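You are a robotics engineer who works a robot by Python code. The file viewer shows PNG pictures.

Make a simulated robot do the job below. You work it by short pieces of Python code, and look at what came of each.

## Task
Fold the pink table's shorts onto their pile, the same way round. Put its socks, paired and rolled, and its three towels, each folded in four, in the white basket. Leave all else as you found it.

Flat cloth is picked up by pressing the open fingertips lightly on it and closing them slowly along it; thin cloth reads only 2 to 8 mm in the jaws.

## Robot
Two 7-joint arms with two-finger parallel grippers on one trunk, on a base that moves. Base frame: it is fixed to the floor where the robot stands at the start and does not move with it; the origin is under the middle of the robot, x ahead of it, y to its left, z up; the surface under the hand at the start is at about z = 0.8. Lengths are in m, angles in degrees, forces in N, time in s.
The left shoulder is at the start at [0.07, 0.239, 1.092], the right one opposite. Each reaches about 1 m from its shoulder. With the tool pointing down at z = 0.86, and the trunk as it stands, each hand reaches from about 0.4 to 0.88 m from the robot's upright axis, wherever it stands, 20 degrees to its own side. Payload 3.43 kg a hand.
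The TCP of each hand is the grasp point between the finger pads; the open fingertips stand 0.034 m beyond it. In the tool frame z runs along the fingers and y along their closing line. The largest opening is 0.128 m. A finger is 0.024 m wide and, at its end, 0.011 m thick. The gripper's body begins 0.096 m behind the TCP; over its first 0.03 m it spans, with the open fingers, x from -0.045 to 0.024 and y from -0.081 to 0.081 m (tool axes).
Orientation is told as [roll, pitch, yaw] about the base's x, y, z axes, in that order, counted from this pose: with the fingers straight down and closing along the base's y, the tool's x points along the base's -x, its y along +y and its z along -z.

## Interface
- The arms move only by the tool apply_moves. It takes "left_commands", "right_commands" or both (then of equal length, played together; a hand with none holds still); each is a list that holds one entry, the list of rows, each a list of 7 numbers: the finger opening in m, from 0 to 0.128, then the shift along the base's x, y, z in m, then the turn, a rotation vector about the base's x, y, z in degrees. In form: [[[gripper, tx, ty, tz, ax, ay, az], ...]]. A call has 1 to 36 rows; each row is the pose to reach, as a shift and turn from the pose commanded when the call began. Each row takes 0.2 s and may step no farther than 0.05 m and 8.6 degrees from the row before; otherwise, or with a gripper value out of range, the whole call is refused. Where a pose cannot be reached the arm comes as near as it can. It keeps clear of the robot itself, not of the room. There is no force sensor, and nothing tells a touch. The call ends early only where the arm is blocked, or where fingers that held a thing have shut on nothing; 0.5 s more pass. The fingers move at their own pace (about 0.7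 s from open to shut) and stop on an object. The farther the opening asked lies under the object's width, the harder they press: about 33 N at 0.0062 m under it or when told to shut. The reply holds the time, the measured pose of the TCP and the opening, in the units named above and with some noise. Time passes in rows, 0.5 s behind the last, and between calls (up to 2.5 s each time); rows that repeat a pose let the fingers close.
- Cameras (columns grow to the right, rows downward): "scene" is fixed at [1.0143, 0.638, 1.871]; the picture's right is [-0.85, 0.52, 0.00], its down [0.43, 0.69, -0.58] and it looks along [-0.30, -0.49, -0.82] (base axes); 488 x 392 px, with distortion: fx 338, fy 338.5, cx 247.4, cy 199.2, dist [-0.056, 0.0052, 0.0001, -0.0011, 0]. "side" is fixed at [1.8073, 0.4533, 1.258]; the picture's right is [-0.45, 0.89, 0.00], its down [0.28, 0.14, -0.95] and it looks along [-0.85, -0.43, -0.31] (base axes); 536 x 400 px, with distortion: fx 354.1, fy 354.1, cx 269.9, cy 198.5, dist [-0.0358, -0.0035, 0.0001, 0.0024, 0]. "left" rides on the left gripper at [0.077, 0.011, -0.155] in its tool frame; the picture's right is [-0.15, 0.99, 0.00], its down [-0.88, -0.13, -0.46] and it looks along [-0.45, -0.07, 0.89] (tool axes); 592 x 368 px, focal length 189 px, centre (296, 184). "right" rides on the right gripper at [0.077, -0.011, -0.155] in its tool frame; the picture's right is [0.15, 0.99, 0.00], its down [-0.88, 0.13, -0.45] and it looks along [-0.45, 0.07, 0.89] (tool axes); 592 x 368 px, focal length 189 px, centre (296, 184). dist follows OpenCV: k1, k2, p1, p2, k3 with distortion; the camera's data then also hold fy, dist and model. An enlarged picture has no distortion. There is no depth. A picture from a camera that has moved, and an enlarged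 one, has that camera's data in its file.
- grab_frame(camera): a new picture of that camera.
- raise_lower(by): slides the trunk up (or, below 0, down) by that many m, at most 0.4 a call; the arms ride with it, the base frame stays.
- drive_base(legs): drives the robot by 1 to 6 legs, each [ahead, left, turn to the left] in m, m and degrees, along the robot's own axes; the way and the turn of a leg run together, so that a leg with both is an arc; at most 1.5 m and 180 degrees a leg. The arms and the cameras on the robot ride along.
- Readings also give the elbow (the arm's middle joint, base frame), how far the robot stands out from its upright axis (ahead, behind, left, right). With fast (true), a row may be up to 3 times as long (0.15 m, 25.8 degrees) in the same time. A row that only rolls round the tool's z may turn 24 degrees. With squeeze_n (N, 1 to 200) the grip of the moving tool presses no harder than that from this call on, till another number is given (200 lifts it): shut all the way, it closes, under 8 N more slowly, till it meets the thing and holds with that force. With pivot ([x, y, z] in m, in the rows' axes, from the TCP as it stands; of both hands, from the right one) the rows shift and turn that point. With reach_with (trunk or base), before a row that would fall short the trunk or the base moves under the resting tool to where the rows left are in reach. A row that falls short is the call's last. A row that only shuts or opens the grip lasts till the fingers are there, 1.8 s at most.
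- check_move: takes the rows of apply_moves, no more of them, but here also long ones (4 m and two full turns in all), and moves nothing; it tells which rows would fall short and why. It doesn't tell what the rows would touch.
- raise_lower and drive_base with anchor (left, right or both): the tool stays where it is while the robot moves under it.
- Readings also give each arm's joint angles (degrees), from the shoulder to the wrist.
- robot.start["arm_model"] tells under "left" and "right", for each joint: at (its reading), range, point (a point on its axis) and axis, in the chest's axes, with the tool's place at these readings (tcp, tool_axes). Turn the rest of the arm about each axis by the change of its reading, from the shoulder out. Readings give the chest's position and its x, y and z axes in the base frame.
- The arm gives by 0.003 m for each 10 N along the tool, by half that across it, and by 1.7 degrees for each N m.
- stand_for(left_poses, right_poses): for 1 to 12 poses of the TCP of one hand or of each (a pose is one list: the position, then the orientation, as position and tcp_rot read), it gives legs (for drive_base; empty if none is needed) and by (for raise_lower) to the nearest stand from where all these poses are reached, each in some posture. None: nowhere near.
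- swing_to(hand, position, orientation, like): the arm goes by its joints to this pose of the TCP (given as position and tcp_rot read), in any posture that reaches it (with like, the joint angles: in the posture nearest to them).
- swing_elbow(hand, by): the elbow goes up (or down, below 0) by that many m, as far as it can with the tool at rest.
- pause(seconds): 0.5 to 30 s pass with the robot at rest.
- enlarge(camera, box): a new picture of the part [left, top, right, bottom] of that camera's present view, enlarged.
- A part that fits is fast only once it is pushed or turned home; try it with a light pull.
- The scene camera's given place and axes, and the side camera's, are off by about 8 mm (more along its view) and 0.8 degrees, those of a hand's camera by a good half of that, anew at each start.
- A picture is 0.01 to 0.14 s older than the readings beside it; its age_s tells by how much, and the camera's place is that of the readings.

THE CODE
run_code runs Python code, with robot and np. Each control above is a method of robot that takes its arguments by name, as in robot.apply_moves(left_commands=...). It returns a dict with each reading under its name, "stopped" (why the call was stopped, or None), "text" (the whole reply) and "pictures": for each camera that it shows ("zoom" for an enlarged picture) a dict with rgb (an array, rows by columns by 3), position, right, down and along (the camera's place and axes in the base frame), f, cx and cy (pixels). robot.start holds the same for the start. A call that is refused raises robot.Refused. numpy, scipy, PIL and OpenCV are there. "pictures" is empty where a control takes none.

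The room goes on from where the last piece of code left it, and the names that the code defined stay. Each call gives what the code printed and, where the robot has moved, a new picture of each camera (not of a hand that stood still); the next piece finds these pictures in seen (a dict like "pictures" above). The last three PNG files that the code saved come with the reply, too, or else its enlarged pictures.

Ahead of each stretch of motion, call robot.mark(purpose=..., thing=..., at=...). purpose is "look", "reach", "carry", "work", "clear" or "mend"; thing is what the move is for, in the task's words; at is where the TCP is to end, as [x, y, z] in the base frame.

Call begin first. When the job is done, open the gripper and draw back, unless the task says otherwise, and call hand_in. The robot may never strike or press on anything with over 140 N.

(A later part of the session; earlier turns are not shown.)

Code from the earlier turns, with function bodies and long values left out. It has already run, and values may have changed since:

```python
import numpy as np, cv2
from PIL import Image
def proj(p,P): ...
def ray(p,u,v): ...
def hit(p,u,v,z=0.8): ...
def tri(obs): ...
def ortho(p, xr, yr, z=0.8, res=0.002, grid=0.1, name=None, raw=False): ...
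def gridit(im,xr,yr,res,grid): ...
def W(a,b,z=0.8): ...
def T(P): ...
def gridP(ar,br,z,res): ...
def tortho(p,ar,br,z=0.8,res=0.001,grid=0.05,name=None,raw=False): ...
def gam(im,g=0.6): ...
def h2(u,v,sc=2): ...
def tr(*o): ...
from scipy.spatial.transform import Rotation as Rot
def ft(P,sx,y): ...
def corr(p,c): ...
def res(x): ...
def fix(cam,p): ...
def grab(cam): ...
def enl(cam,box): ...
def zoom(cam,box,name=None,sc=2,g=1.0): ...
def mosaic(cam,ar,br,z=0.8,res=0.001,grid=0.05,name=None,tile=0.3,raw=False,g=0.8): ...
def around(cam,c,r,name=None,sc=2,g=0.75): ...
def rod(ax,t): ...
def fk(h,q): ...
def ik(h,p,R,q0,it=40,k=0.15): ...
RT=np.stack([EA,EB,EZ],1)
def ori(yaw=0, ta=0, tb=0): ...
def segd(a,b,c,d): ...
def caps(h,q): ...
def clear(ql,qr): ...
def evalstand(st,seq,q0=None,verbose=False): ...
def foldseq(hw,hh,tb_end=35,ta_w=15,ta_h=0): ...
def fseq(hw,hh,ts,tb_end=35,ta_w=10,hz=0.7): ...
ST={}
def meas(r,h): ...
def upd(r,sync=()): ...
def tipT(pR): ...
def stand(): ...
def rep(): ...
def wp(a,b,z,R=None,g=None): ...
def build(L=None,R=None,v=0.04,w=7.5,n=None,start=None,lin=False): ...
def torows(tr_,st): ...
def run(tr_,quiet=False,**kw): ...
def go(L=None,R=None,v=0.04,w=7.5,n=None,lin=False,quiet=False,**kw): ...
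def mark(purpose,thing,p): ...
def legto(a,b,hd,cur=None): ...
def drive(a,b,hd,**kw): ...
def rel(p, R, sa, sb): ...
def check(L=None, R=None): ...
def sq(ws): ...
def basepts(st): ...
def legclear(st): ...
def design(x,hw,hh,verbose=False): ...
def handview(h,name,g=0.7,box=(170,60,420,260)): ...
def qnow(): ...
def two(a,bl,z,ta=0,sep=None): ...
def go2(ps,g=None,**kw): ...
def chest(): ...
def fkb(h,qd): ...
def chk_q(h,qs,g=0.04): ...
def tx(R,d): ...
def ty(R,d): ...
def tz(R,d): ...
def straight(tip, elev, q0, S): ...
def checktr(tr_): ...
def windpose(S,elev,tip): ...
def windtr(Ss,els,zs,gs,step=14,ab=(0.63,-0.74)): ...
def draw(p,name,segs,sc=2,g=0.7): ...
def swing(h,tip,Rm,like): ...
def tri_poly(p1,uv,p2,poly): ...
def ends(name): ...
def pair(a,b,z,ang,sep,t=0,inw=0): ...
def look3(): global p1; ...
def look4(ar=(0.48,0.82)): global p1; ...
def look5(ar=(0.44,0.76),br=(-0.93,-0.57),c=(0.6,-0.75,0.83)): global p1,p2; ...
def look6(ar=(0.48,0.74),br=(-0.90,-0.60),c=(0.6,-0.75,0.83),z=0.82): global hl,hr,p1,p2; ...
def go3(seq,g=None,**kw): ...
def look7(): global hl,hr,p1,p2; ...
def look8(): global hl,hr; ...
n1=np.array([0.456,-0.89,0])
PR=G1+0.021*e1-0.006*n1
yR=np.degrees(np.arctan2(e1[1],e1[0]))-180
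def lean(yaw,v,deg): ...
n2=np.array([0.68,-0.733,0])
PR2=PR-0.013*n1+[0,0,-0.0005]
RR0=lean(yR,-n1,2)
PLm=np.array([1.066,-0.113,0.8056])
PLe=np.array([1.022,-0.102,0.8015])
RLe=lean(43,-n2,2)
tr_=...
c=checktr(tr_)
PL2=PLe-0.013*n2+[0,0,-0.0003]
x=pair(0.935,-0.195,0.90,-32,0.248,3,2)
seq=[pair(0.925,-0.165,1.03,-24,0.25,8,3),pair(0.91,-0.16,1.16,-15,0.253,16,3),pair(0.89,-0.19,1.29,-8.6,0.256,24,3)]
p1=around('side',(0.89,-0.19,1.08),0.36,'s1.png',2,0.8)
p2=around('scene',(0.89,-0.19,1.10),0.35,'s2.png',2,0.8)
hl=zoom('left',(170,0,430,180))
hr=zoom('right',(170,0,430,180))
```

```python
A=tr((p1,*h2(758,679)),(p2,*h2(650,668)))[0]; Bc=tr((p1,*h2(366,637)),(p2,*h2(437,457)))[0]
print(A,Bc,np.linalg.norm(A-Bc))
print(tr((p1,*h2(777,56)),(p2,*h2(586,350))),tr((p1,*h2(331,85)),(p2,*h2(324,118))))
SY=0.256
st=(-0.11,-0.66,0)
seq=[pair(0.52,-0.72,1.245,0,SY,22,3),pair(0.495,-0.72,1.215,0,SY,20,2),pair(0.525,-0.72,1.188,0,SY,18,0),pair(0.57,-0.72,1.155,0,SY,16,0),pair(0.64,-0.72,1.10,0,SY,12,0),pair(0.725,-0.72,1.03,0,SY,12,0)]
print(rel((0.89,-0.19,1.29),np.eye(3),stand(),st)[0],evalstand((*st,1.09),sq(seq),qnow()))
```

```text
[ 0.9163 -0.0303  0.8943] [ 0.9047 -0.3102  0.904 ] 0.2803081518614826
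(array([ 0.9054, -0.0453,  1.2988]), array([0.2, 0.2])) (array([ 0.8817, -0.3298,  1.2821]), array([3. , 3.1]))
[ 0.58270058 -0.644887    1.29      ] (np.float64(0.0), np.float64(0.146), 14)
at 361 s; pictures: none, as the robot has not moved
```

```python
st=(-0.125,-0.67,0)
mark('carry','green towel',(0.57,-0.527,1.29))
drive(*st)
BG=-0.735
seq=[pair(0.50,-0.71,1.25,0,SY,22,3),pair(0.47,BG,1.215,0,SY,20,2),pair(0.495,BG,1.187,0,SY,18,0),pair(0.555,BG,1.166,0,SY,16,0),pair(0.625,BG,1.122,0,SY,16,0),pair(0.70,BG,1.068,0,SY,19,0),pair(0.78,BG,1.012,0,SY,26,0)]
mark('work','green towel',seq[-1]['left'][0])
go3(seq,v=[0.025,0.018,0.015,0.022,0.028,0.03,0.028])
look3()
```

```text
left tip [ 0.5604 -0.5345  1.2905] cmd [ 0.5604 -0.5345  1.2905] w 0.0058 dir [ 0.41 -0.05 -0.91] q [141, 21, -109, 66, -62, 90, -47]
right tip [ 0.5613 -0.7892  1.2902] cmd [ 0.5613 -0.7892  1.2902] w 0.003 dir [ 0.41  0.05 -0.91] q [128, 18, -83, 64, -80, 103, -41]
t 365.0 stand [-0.131 -0.675 -0.4  ] chest z 1.0905 stopped None
left tip [ 0.7809 -0.6074  1.0113] cmd [ 0.78  -0.607  1.012] w 0.0058 dir [ 0.44 -0.   -0.9 ] q [109, 0, -115, 33, -73, 71, -59]
right tip [ 0.7806 -0.8629  1.0109] cmd [ 0.78  -0.863  1.012] w 0.003 dir [ 0.44 -0.   -0.9 ] q [105, 14, -95, 42, -92, 77, -61]
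t 371.1 stand [-0.131 -0.675 -0.4  ] chest z 1.0906 stopped None
at 371 s; pictures: scene, right, left, side, s1.png, s2.png, s3.png
```

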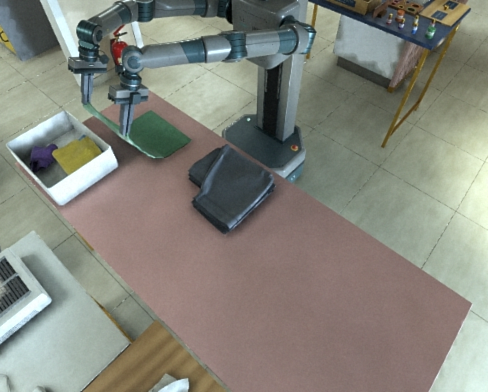

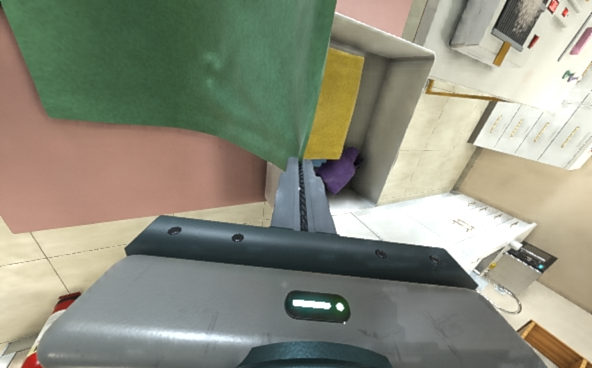

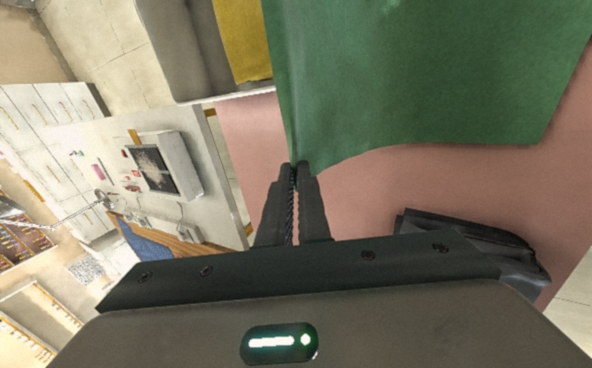

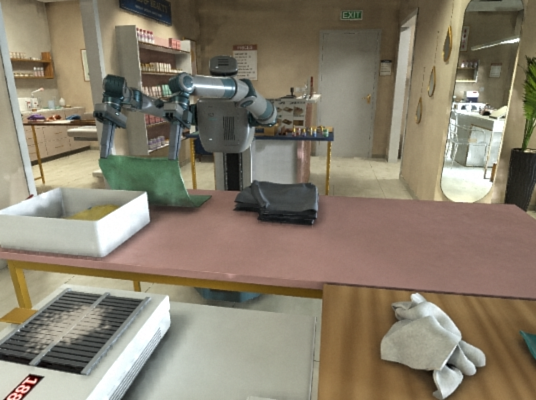

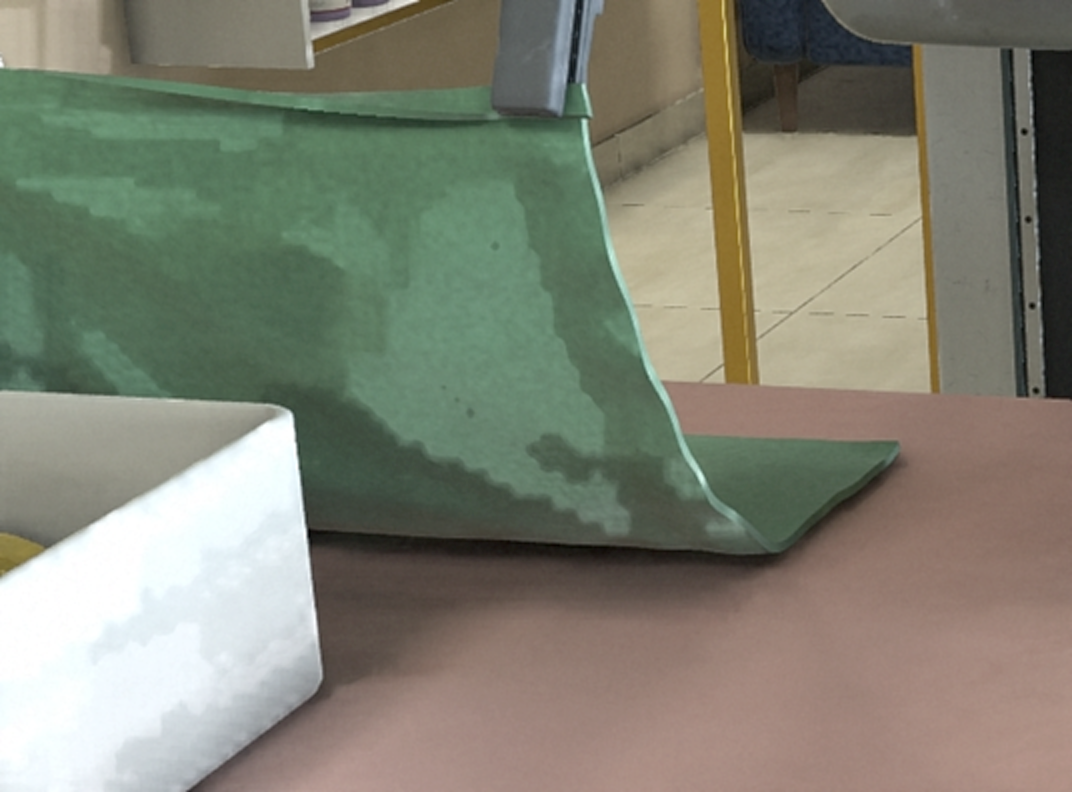

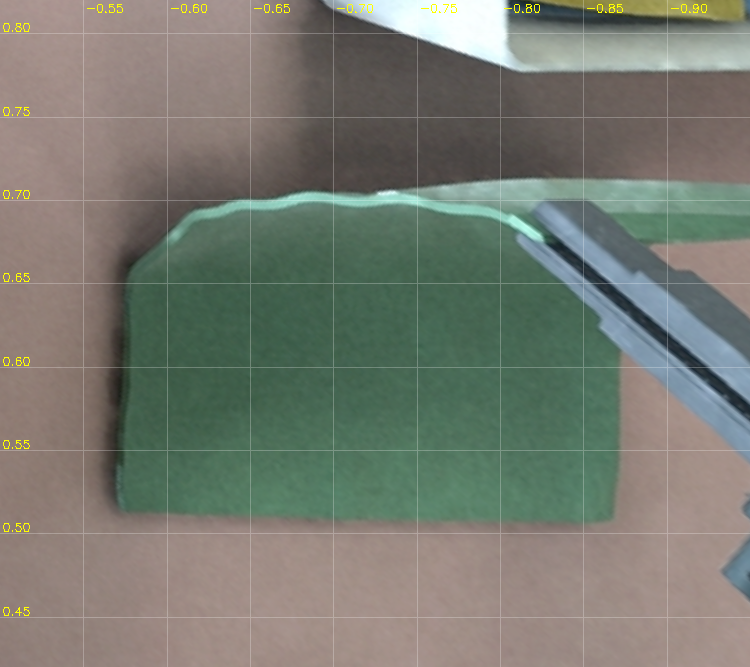

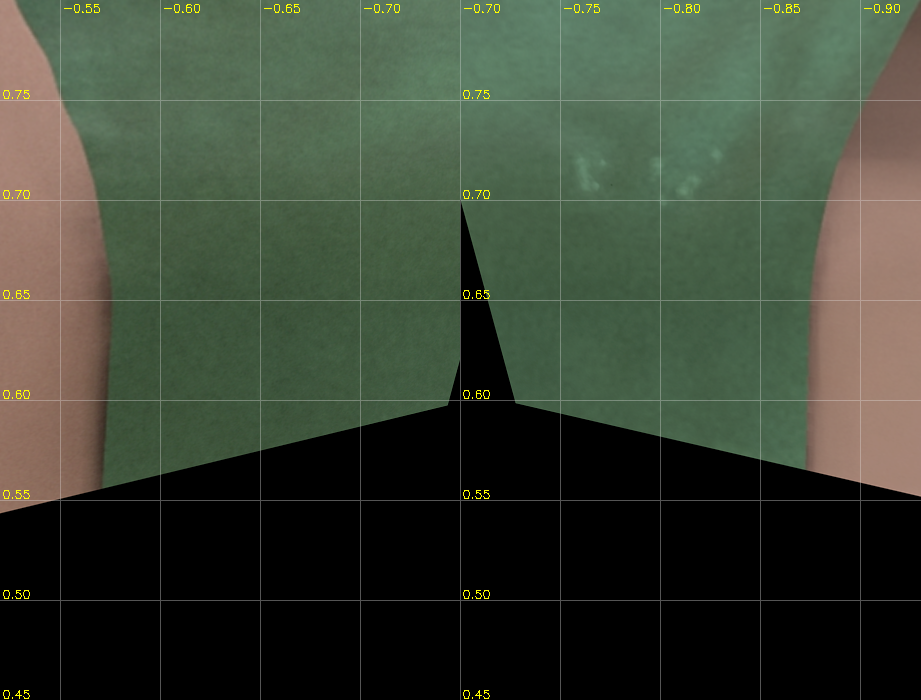

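```python
seq=[pair(0.74,-0.729,0.972,-0.5,SY,28,0),pair(0.645,-0.722,0.912,-1.5,SY,37,0),pair(0.535,-0.719,0.830,-2.3,SY,48,0)]
mark('work','green towel',seq[-1]['left'][0])
go3(seq,v=[0.025,0.028,0.024])
look4((0.45,0.78))
```

```text
left tip [ 0.5402 -0.5917  0.8293] cmd [ 0.5401 -0.5911  0.83  ] w 0.0058 dir [ 0.74 -0.03 -0.67] q [109, 22, -127, 124, -143, 71, 28]
right tip [ 0.5299 -0.8463  0.8295] cmd [ 0.5299 -0.8469  0.83  ] w 0.0029 dir [ 0.74 -0.03 -0.67] q [92, 39, -107, 128, -147, 83, 11]
t 375.7 stand [-0.131 -0.675 -0.4  ] chest z 1.0889 stopped None
at 376 s; pictures: scene, right, left, side, s1.png, s2.png, s3.png
```

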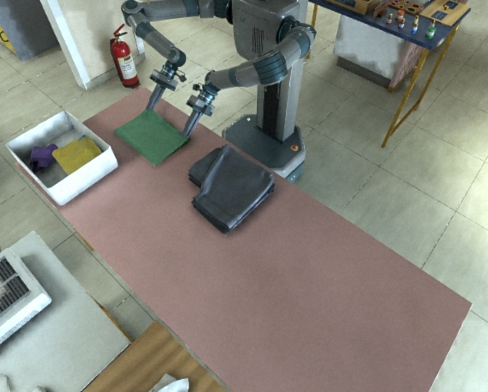

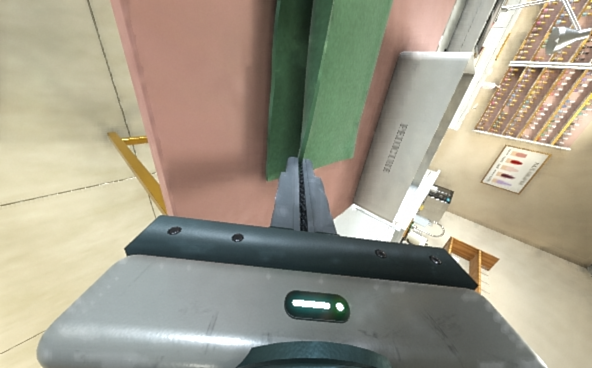

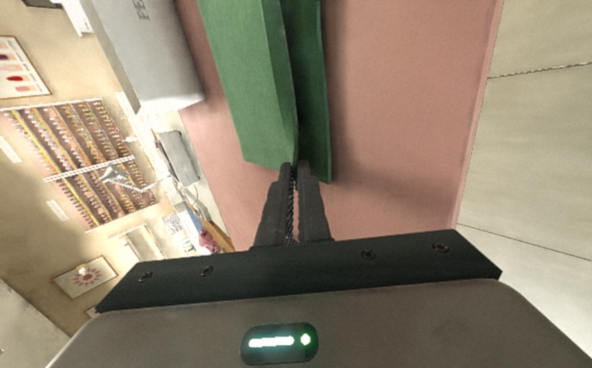

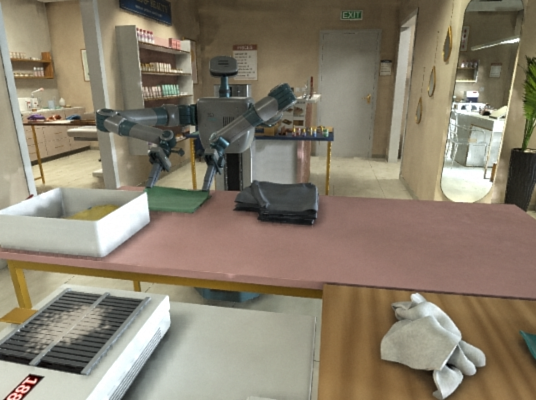

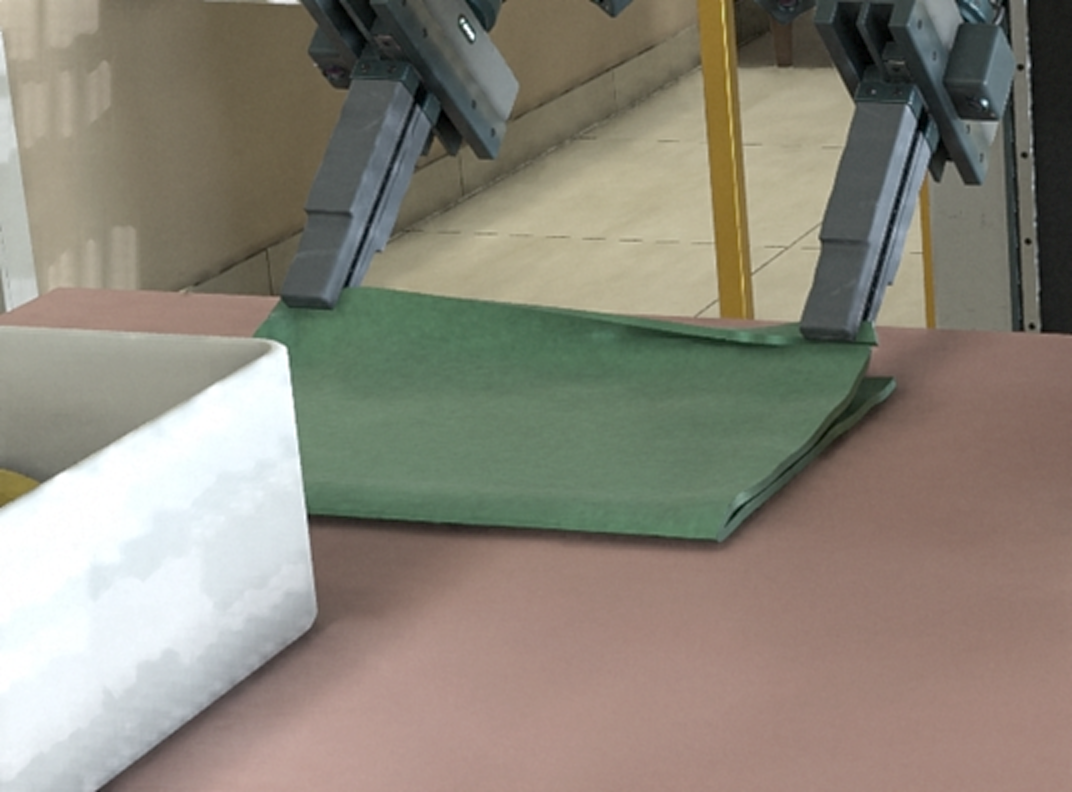

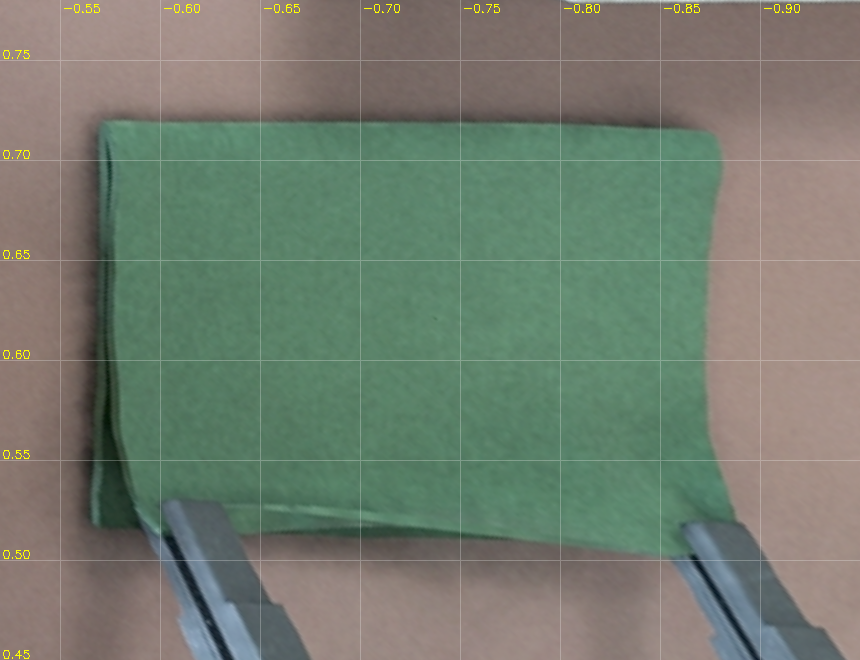

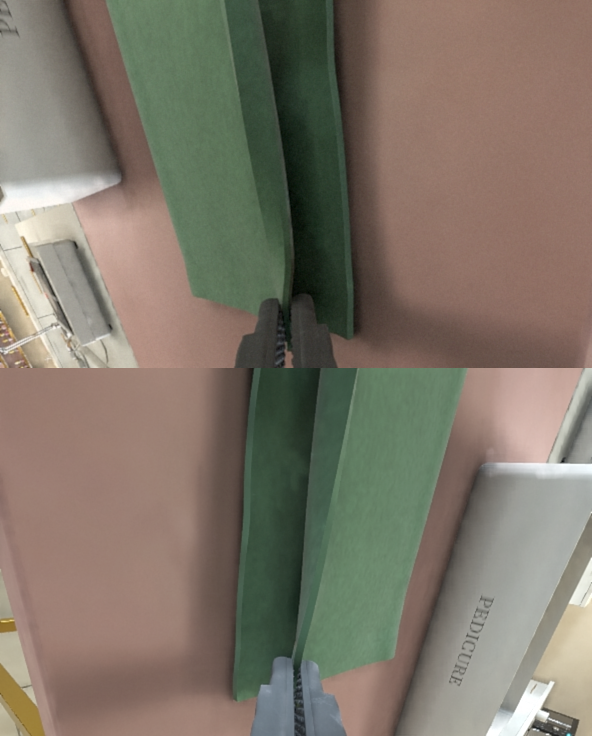

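```python
s0=pair(0.532,-0.719,0.821,-2.3,SY,46,0); s1=pair(0.531,-0.719,0.822,-2.3,SY,45,0); s2=pair(0.498,-0.719,0.843,-2.3,SY+0.004,34,0); s3=pair(0.50,-0.719,0.90,5,SY,16,2)
mark('clear','green towel',s3['right'][0])
go3([s0,s1,s2,s3],[0.0,0.022,0.024,0.04],v=[0.025,0.025,0.025,0.03],n=[1,3,2,None])
def pair2(a,b,z,ang,sep,tl,tr_,t=0):
    Rz=Rot.from_euler('z',ang,degrees=True).as_matrix(); d=Rz@np.array([0,1,0.]); c=np.array([a,b,z])
    return dict(left=(c+d*sep/2,Rz@ori(90,t,-tl)),right=(c-d*sep/2,Rz@ori(-90,t,tr_)))
for st,ang,tl,tr2 in [((0.03,-0.80,20),89,15,11),((0.0,-0.80,20),89,15,11),((0.02,-0.82,30),89,15,11),((0.03,-0.66,-15),-91,11,15),((0.0,-0.64,-25),-91,11,15)]:
    seq=[pair2(0.614,-0.72,0.90,ang*0.5,0.2,8,8),pair2(0.614,-0.72,0.86,ang,0.142,tl,tr2),pair2(0.614,-0.72,0.805,ang,0.142,tl,tr2),pair2(0.62,-0.72,1.0,ang*0.7,0.142,13,13),pair2(0.64,-0.72,1.09,st[2],0.142,13,13)]
    print(st,ang,evalstand((*st,1.09),sq(seq),qnow(),verbose=True))
mosaic('scene',(0.45,0.78),(-0.95,-0.52),0.808,0.0005,name='s1.png',tile=0.5)
```

```text
left tip [ 0.4895 -0.5917  0.8998] cmd [ 0.4888 -0.5915  0.9   ] w 0.0398 dir [ 0.28 -0.01 -0.96] q [120, 24, -119, 110, -85, 64, -3]
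right tip [ 0.5119 -0.8453  0.9001] cmd [ 0.5112 -0.8465  0.9   ] w 0.0398 dir [ 0.27  0.06 -0.96] q [104, 39, -98, 109, -93, 78, -25]
t 378.1 stand [-0.131 -0.675 -0.4  ] chest z 1.0908 stopped None
[0. 0.] 0.13 [[117, 14, -112, 106, -70, 62, 18], [102, 41, -97, 94, -74, 87, -62]]
[0. 0.] 0.097 [[122, -1, -120, 111, -83, 51, 84], [96, 28, -95, 80, -74, 92, -107]]
[0. 0.] 0.097 [[117, -3, -124, 111, -90, 49, 90], [92, 28, -97, 80, -77, 88, -108]]
[0. 0.] 0.097 [[127, 11, -109, 103, -63, 63, 36], [108, 33, -94, 80, -63, 97, -83]]
[0. 0.] 0.097 [[120, 11, -96, 77, -56, 85, -24], [120, 41, -96, 89, -59, 94, -39]]
(0.03, -0.8, 20) 89 (np.float64(0.0), np.float64(0.097), 18)
[0. 0.] 0.13 [[115, 12, -112, 100, -69, 64, 14], [101, 40, -97, 87, -74, 88, -67]]
[0. 0.] 0.097 [[121, -2, -121, 105, -80, 51, 79], [96, 26, -96, 73, -74, 93, -113]]
[0. 0.] 0.097 [[116, -3, -124, 105, -87, 48, 84], [92, 26, -97, 73, -76, 89, -113]]
[0. 0.] 0.097 [[125, 9, -109, 97, -63, 65, 32], [108, 31, -95, 73, -64, 98, -88]]
[0. 0.] 0.097 [[118, 8, -97, 69, -56, 86, -29], [119, 39, -97, 82, -59, 95, -44]]
(0.0, -0.8, 20) 89 (np.float64(0.0), np.float64(0.097), 17)
[0. 0.] 0.13 [[114, 4, -109, 95, -68, 65, 8], [103, 53, -98, 99, -75, 87, -59]]
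[0. 0.] 0.097 [[120, -8, -117, 102, -79, 51, 73], [97, 40, -97, 86, -74, 91, -103]]
[0. 0.] 0.097 [[114, -9, -119, 102, -87, 51, 78], [93, 40, -98, 86, -77, 87, -104]]
[0. 0.] 0.097 [[122, 2, -104, 93, -63, 66, 27], [110, 45, -95, 86, -64, 97, -79]]
[0. 0.] 0.097 [[119, 0, -94, 68, -57, 85, -21], [122, 49, -98, 89, -59, 98, -47]]
(0.02, -0.82, 30) 89 (np.float64(0.0), np.float64(0.097), 14)
[0. 0.] 0.13 [[112, 34, -113, 90, -64, 77, -71], [103, 21, -94, 110, -82, 79, 29]]
[0. 0.] 0.097 [[103, 21, -108, 76, -65, 85, -115], [104, 8, -100, 113, -96, 78, 92]]
[0. 0.] 0.097 [[99, 21, -110, 76, -68, 81, -115], [99, 8, -104, 113, -102, 75, 94]]
[0. 0.] 0.097 [[114, 27, -106, 76, -55, 91, -92], [113, 16, -91, 106, -77, 81, 49]]
[0. 0.] 0.097 [[129, 35, -111, 88, -50, 84, -42], [111, 15, -82, 79, -67, 95, -21]]
(0.03, -0.66, -15) -91 (np.float64(0.0), np.float64(0.097), 20)
[0. 0.] 0.13 [[114, 44, -117, 92, -65, 78, -70], [102, 9, -93, 95, -81, 80, 16]]
[0. 0.] 0.097 [[105, 32, -111, 78, -64, 84, -115], [103, -1, -100, 101, -94, 75, 79]]
[0. 0.] 0.097 [[100, 31, -113, 78, -67, 80, -115], [99, -1, -104, 101, -99, 72, 81]]
[0. 0.] 0.097 [[117, 37, -111, 78, -55, 91, -91], [111, 6, -90, 93, -77, 81, 36]]
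[0. 0.] 0.097 [[130, 42, -114, 84, -52, 89, -52], [111, 2, -82, 66, -68, 94, -21]]
(0.0, -0.64, -25) -91 (np.float64(0.0), np.float64(0.097), 21)
at 378 s; pictures: scene, right, left, side, s1.png
```

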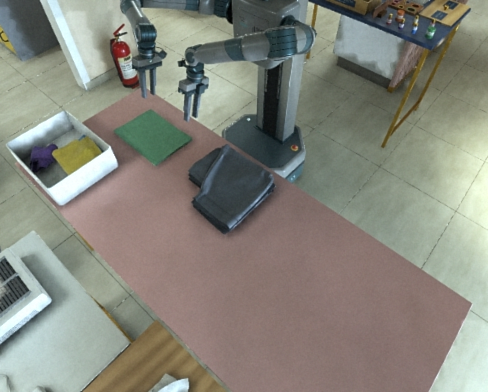

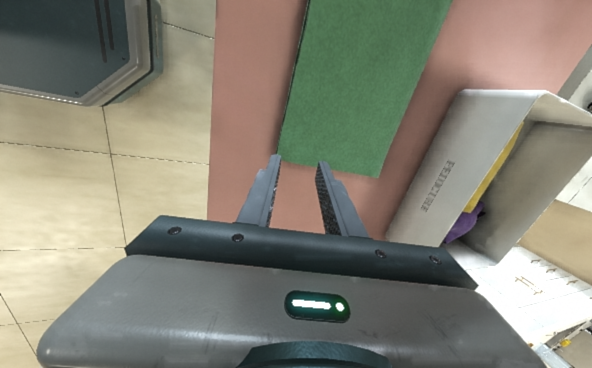

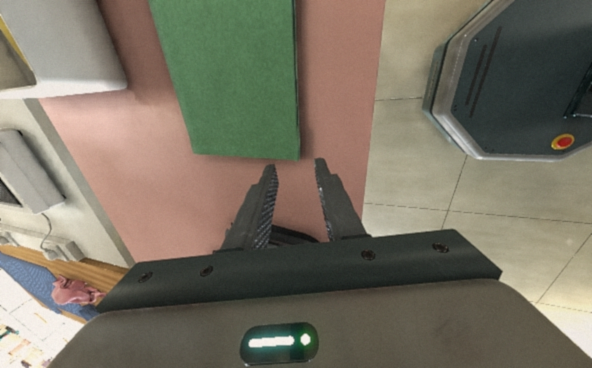

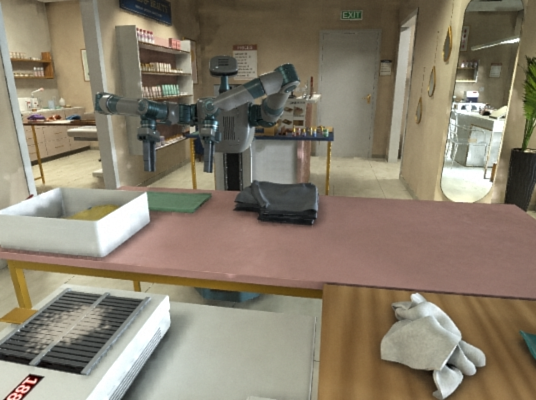

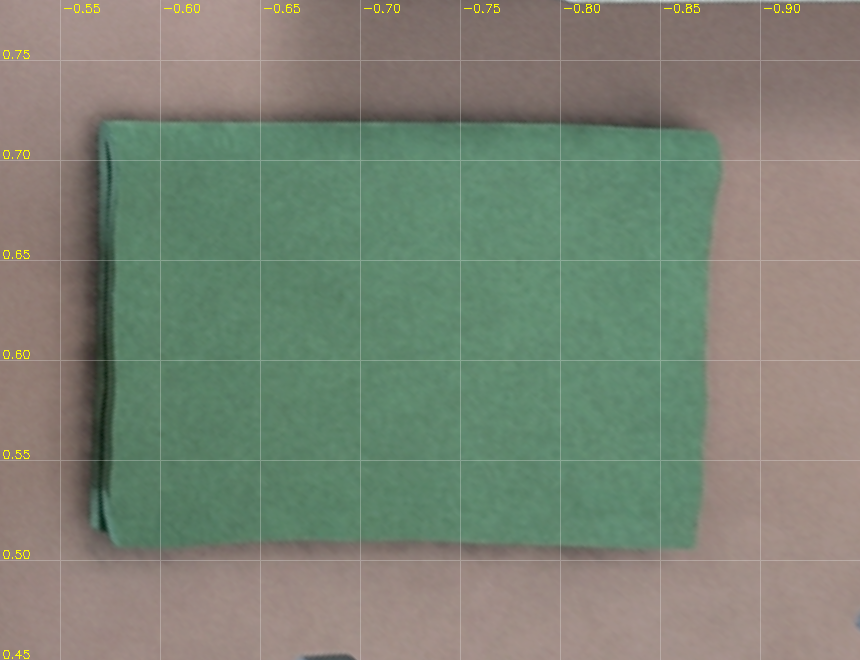

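```python
C=(0.6135,-0.7128); SG=0.145
h=pair2(*C,0.84,-91.8,SG,11,14); g0=pair2(*C,0.8063,-91.8,SG,11,14)
mark('reach','green towel',g0['left'][0])
drive(0.015,-0.67,-15)
go3([pair2(0.61,-0.77,0.89,-52,0.20,7,9,7),h,g0],[0.055,0.06,0.06],v=[0.035,0.03,0.013],w=8.3)
hl=zoom('left',(110,0,490,236)); hr=zoom('right',(110,0,490,236))
ar=(0.46,0.76); br=(-0.90,-0.54)
Image.fromarray(gam(np.hstack([tortho(hl,ar,br,0.807,0.0006),tortho(hr,ar,br,0.807,0.0006)]),0.7)).save('s1.png')
p1=around('side',(0.61,-0.72,0.85),0.2,'s2.png',2,0.8)
```

```text
left tip [ 0.6378 -0.7439  0.9002] cmd [ 0.6378 -0.7439  0.9002] w 0.0398 dir [ 0.27 -0.08 -0.96] q [120, 24, -119, 110, -86, 64, -3]
right tip [ 0.5959 -0.996   0.8998] cmd [ 0.5959 -0.996   0.8998] w 0.0398 dir [ 0.28 -0.01 -0.96] q [104, 39, -98, 109, -93, 78, -24]
t 380.3 stand [  0.017  -0.673 -14.9  ] chest z 1.0909 stopped None
left tip [ 0.6863 -0.714   0.8086] cmd [ 0.686  -0.7151  0.8063] w 0.0598 dir [-0.19  0.   -0.98] q [99, 23, -109, 78, -68, 82, -117]
right tip [ 0.5412 -0.7092  0.8087] cmd [ 0.541  -0.7105  0.8063] w 0.0598 dir [ 0.25 -0.01 -0.97] q [97, 5, -100, 110, -102, 79, 94]
t 383.5 stand [  0.017  -0.673 -14.9  ] chest z 1.0908 stopped None
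at 383 s; pictures: scene, right, left, side, s1.png, s2.png
```

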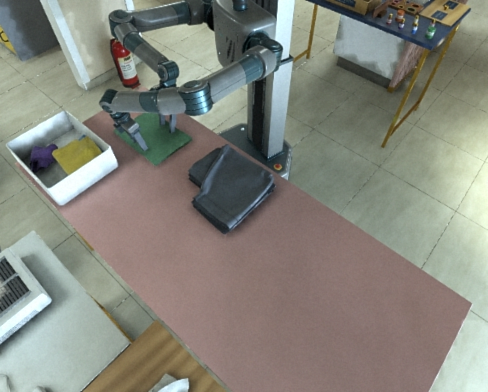

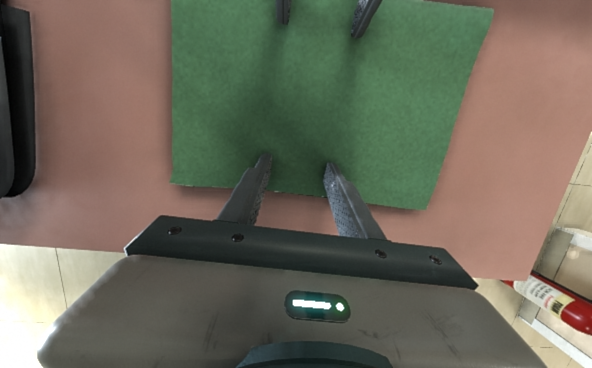

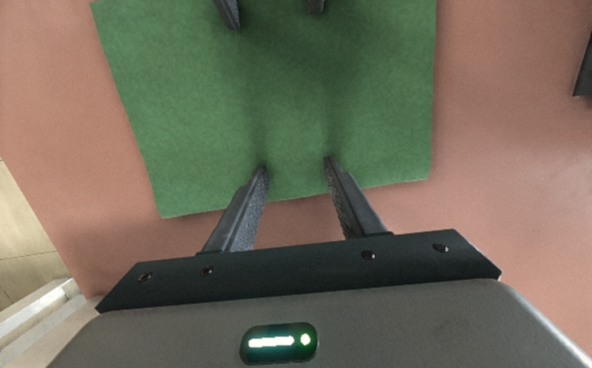

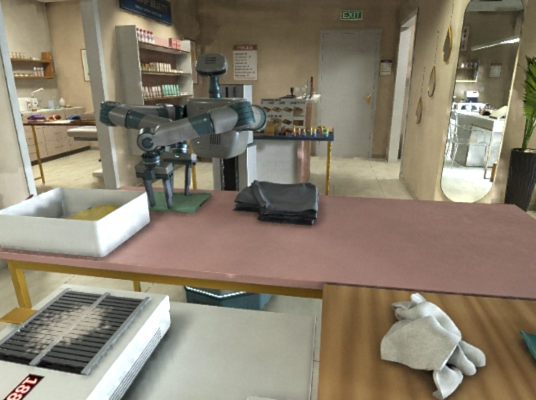

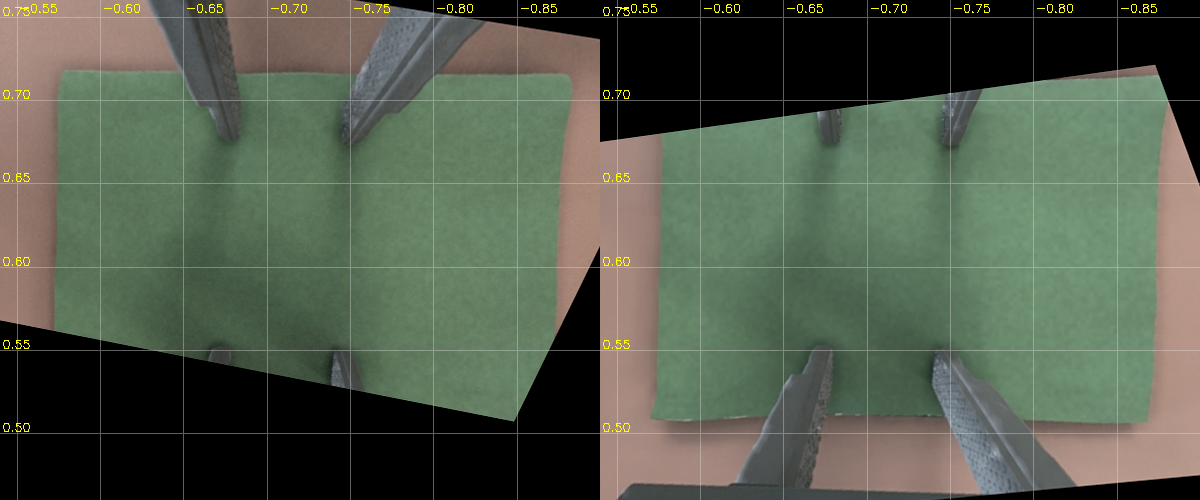

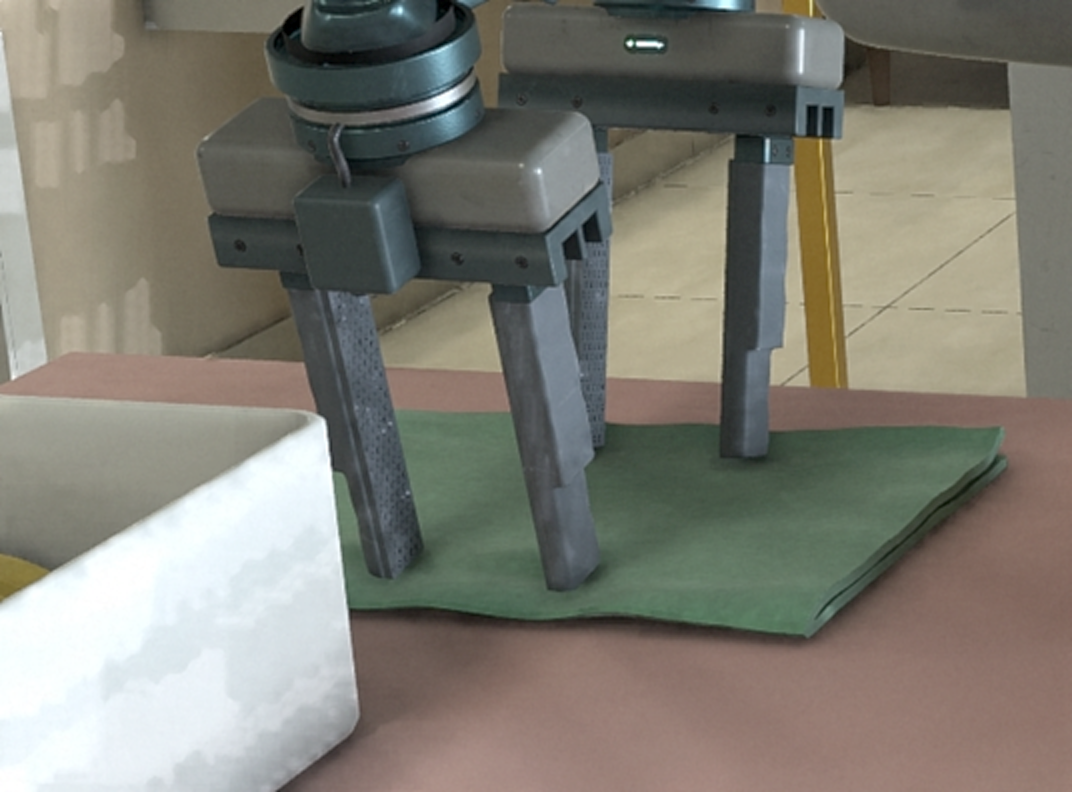

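```python
mark('work','green towel',g0['left'][0])
go3([g0,g0],0.0,n=[7,1],lin=True)
wl,wr=ST['left_gripper_width'],ST['right_gripper_width']
if min(wl,wr)>0.0065:
    up=[pair2(*C,0.86,-91.8,SG,11,14),pair2(0.62,-0.73,0.99,-80,SG,12,14),pair2(0.66,-0.91,1.10,-15,SG,13,13,4)]
    mark('carry','green towel',up[-1]['left'][0])
    go3(up,v=[0.02,0.035,0.035],w=8.0)
    p1=around('side',(0.66,-0.91,1.03),0.2,'s1.png',2,0.8)
    p2=around('scene',(0.66,-0.91,1.03),0.2,'s2.png',2,0.8)
hl=zoom('left',(150,0,450,206)); hr=zoom('right',(150,0,450,206))
Image.fromarray(cv2.resize(gam(np.vstack([hl['rgb'],hr['rgb']]),0.8),None,fx=1.3,fy=1.3,interpolation=cv2.INTER_CUBIC)).save('s3.png')
```

```text
left tip [ 0.6859 -0.714   0.8085] cmd [ 0.686  -0.7151  0.8063] w 0.0102 dir [-0.19  0.   -0.98] q [99, 23, -109, 77, -68, 82, -118]
right tip [ 0.5416 -0.7092  0.8086] cmd [ 0.541  -0.7105  0.8063] w 0.011 dir [ 0.24 -0.   -0.97] q [97, 5, -100, 110, -101, 79, 94]
t 387.1 stand [  0.017  -0.673 -14.9  ] chest z 1.0905 stopped None
left tip [ 0.6787 -0.8412  1.0999] cmd [ 0.6788 -0.84    1.1   ] w 0.0082 dir [ 0.01 -0.23 -0.97] q [125, 13, -110, 68, -50, 81, -40]
right tip [ 0.6411 -0.9799  1.0993] cmd [ 0.6412 -0.98    1.1   ] w 0.0083 dir [ 0.12  0.2  -0.97] q [107, 28, -75, 75, -75, 103, -37]
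t 390.9 stand [  0.017  -0.673 -14.9  ] chest z 1.0909 stopped None
at 392 s; pictures: scene, right, left, side, s1.png, s2.png, s3.png
```

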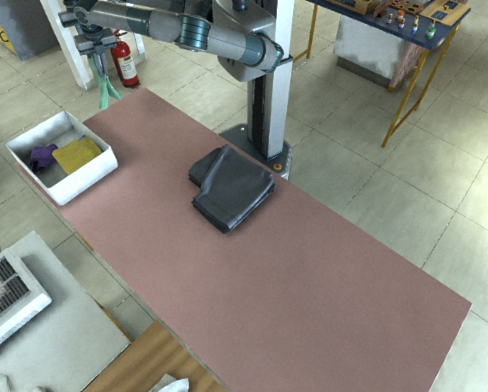

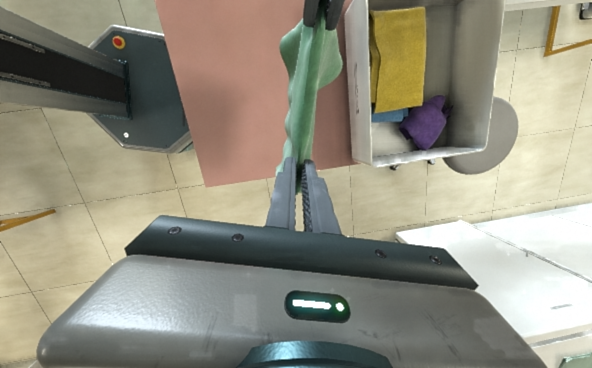

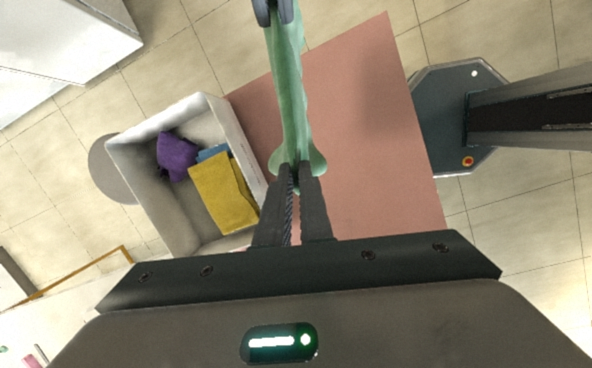

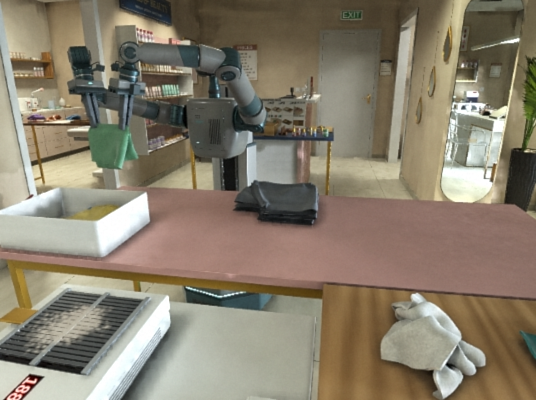

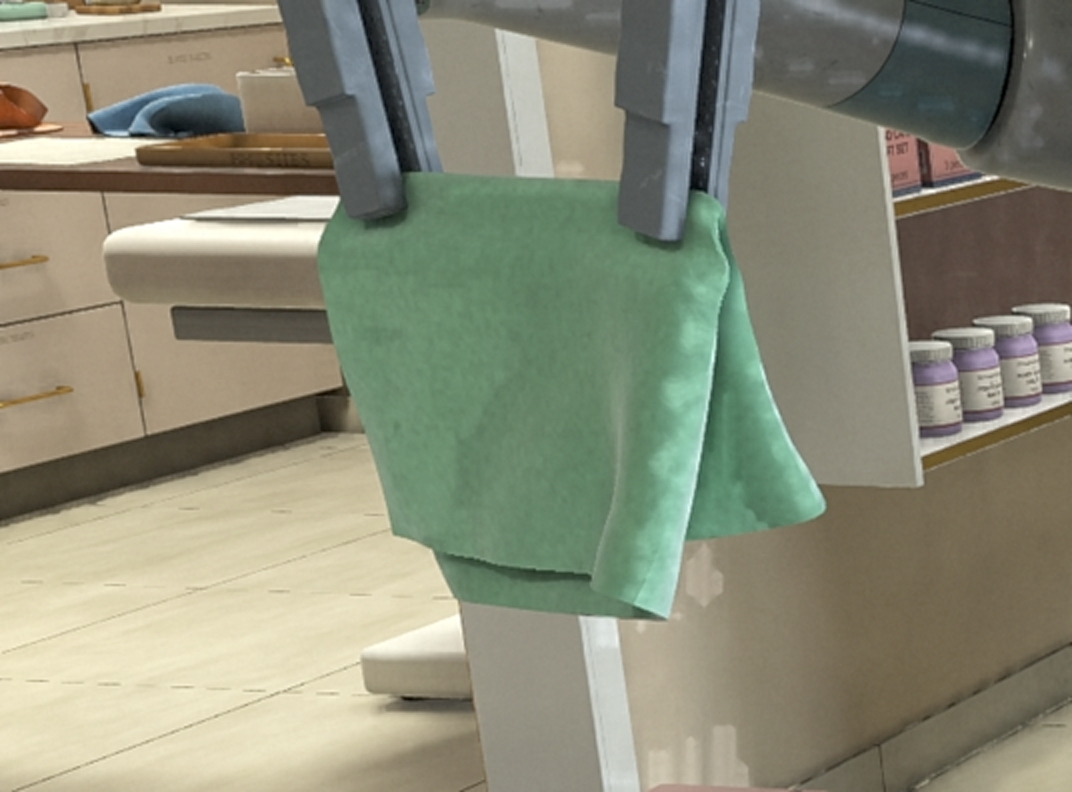

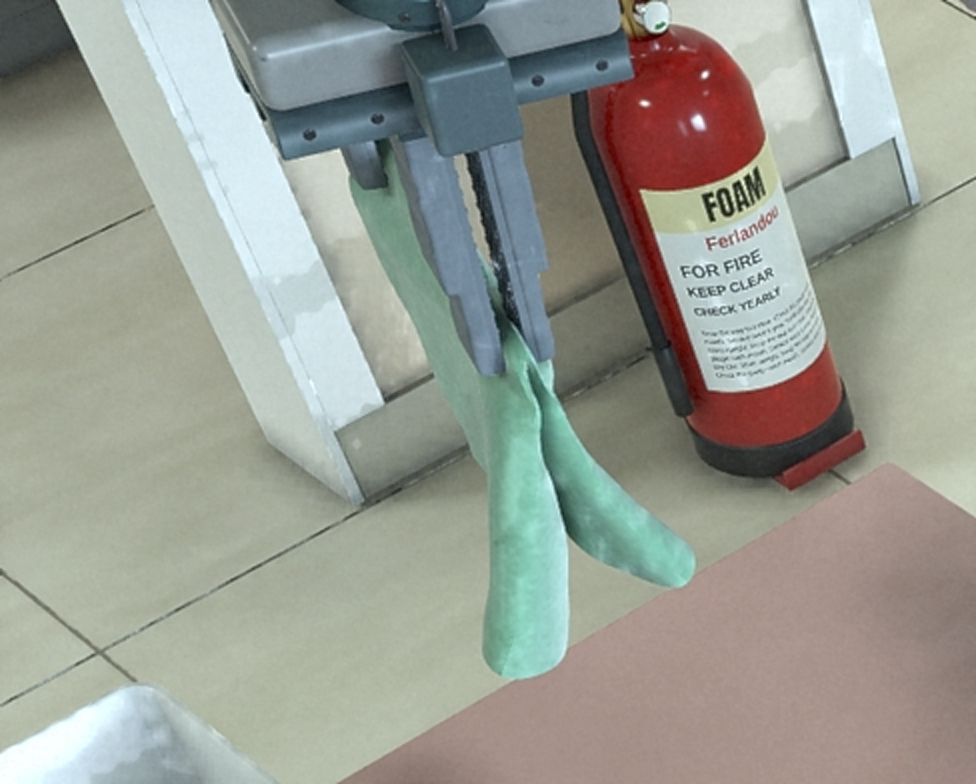

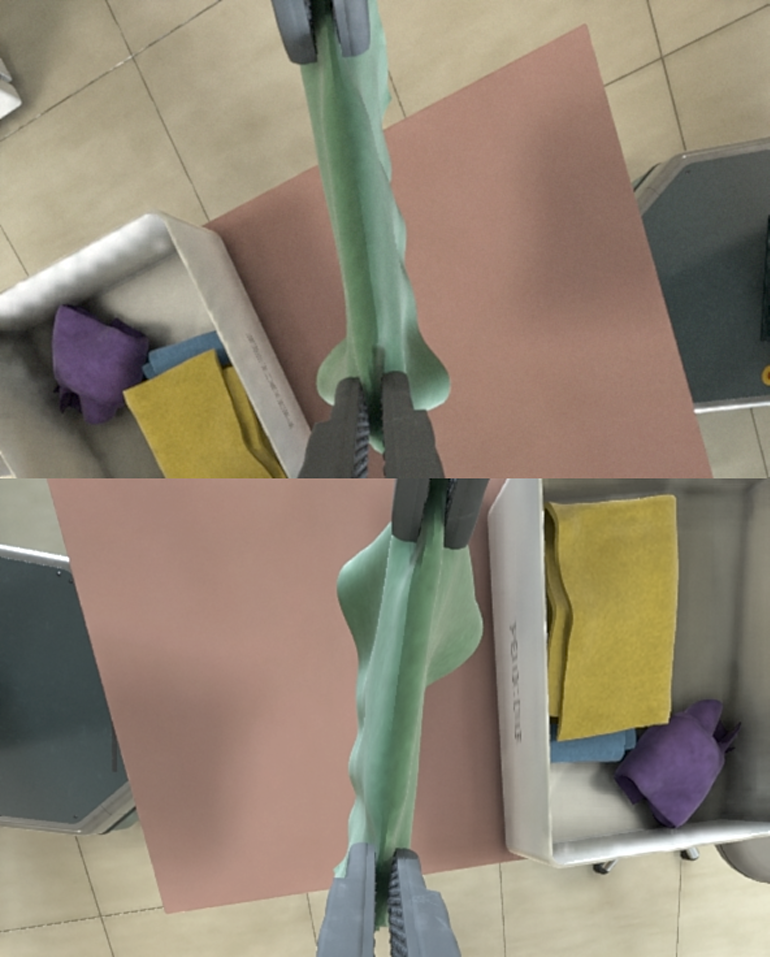

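```python
c0=np.array([0.66,-0.91,1.10]); Rz=Rot.from_euler('z',15,degrees=True).as_matrix()
for nm,u,v in [('long tube',(525,678),(668,617)),('short tube',(685,583),(822,514))]:
    X,e=tr((p2,*h2(*u)),(p1,*h2(*v))); print(nm,np.round(Rz@(X-c0),3),e)
# open side, on the hanging plane
for v in [(393,533),(456,598),(590,575),(600,614)]:
    d=RT.T@ray(p1,*h2(*v)); o=T(p1['position']); n=Rz.T@np.array([1,0,0.]); t=((c0-o)@n)/(d@n); print(v,np.round(Rz@(o+t*d-c0),3))
qa=around('right',(0.91,-0.82,0.85),0.2,'s1.png',2,0.8)
qb=around('scene',(0.91,-0.82,0.85),0.17,'s2.png',2,0.8)
qc=around('left',(0.91,-0.82,0.85),0.2,'s3.png',2,0.8)
```

```text
long tube [ 0.045  0.096 -0.135] [2.8 3.1]
short tube [-0.03   0.103 -0.111] [0.5 0.5]
(393, 533) [ 0.    -0.1   -0.131]
(456, 598) [ 0.    -0.069 -0.155]
(590, 575) [-0.     0.008 -0.138]
(600, 614) [ 0.     0.011 -0.154]
at 393 s; pictures: s1.png, s2.png, s3.png
```

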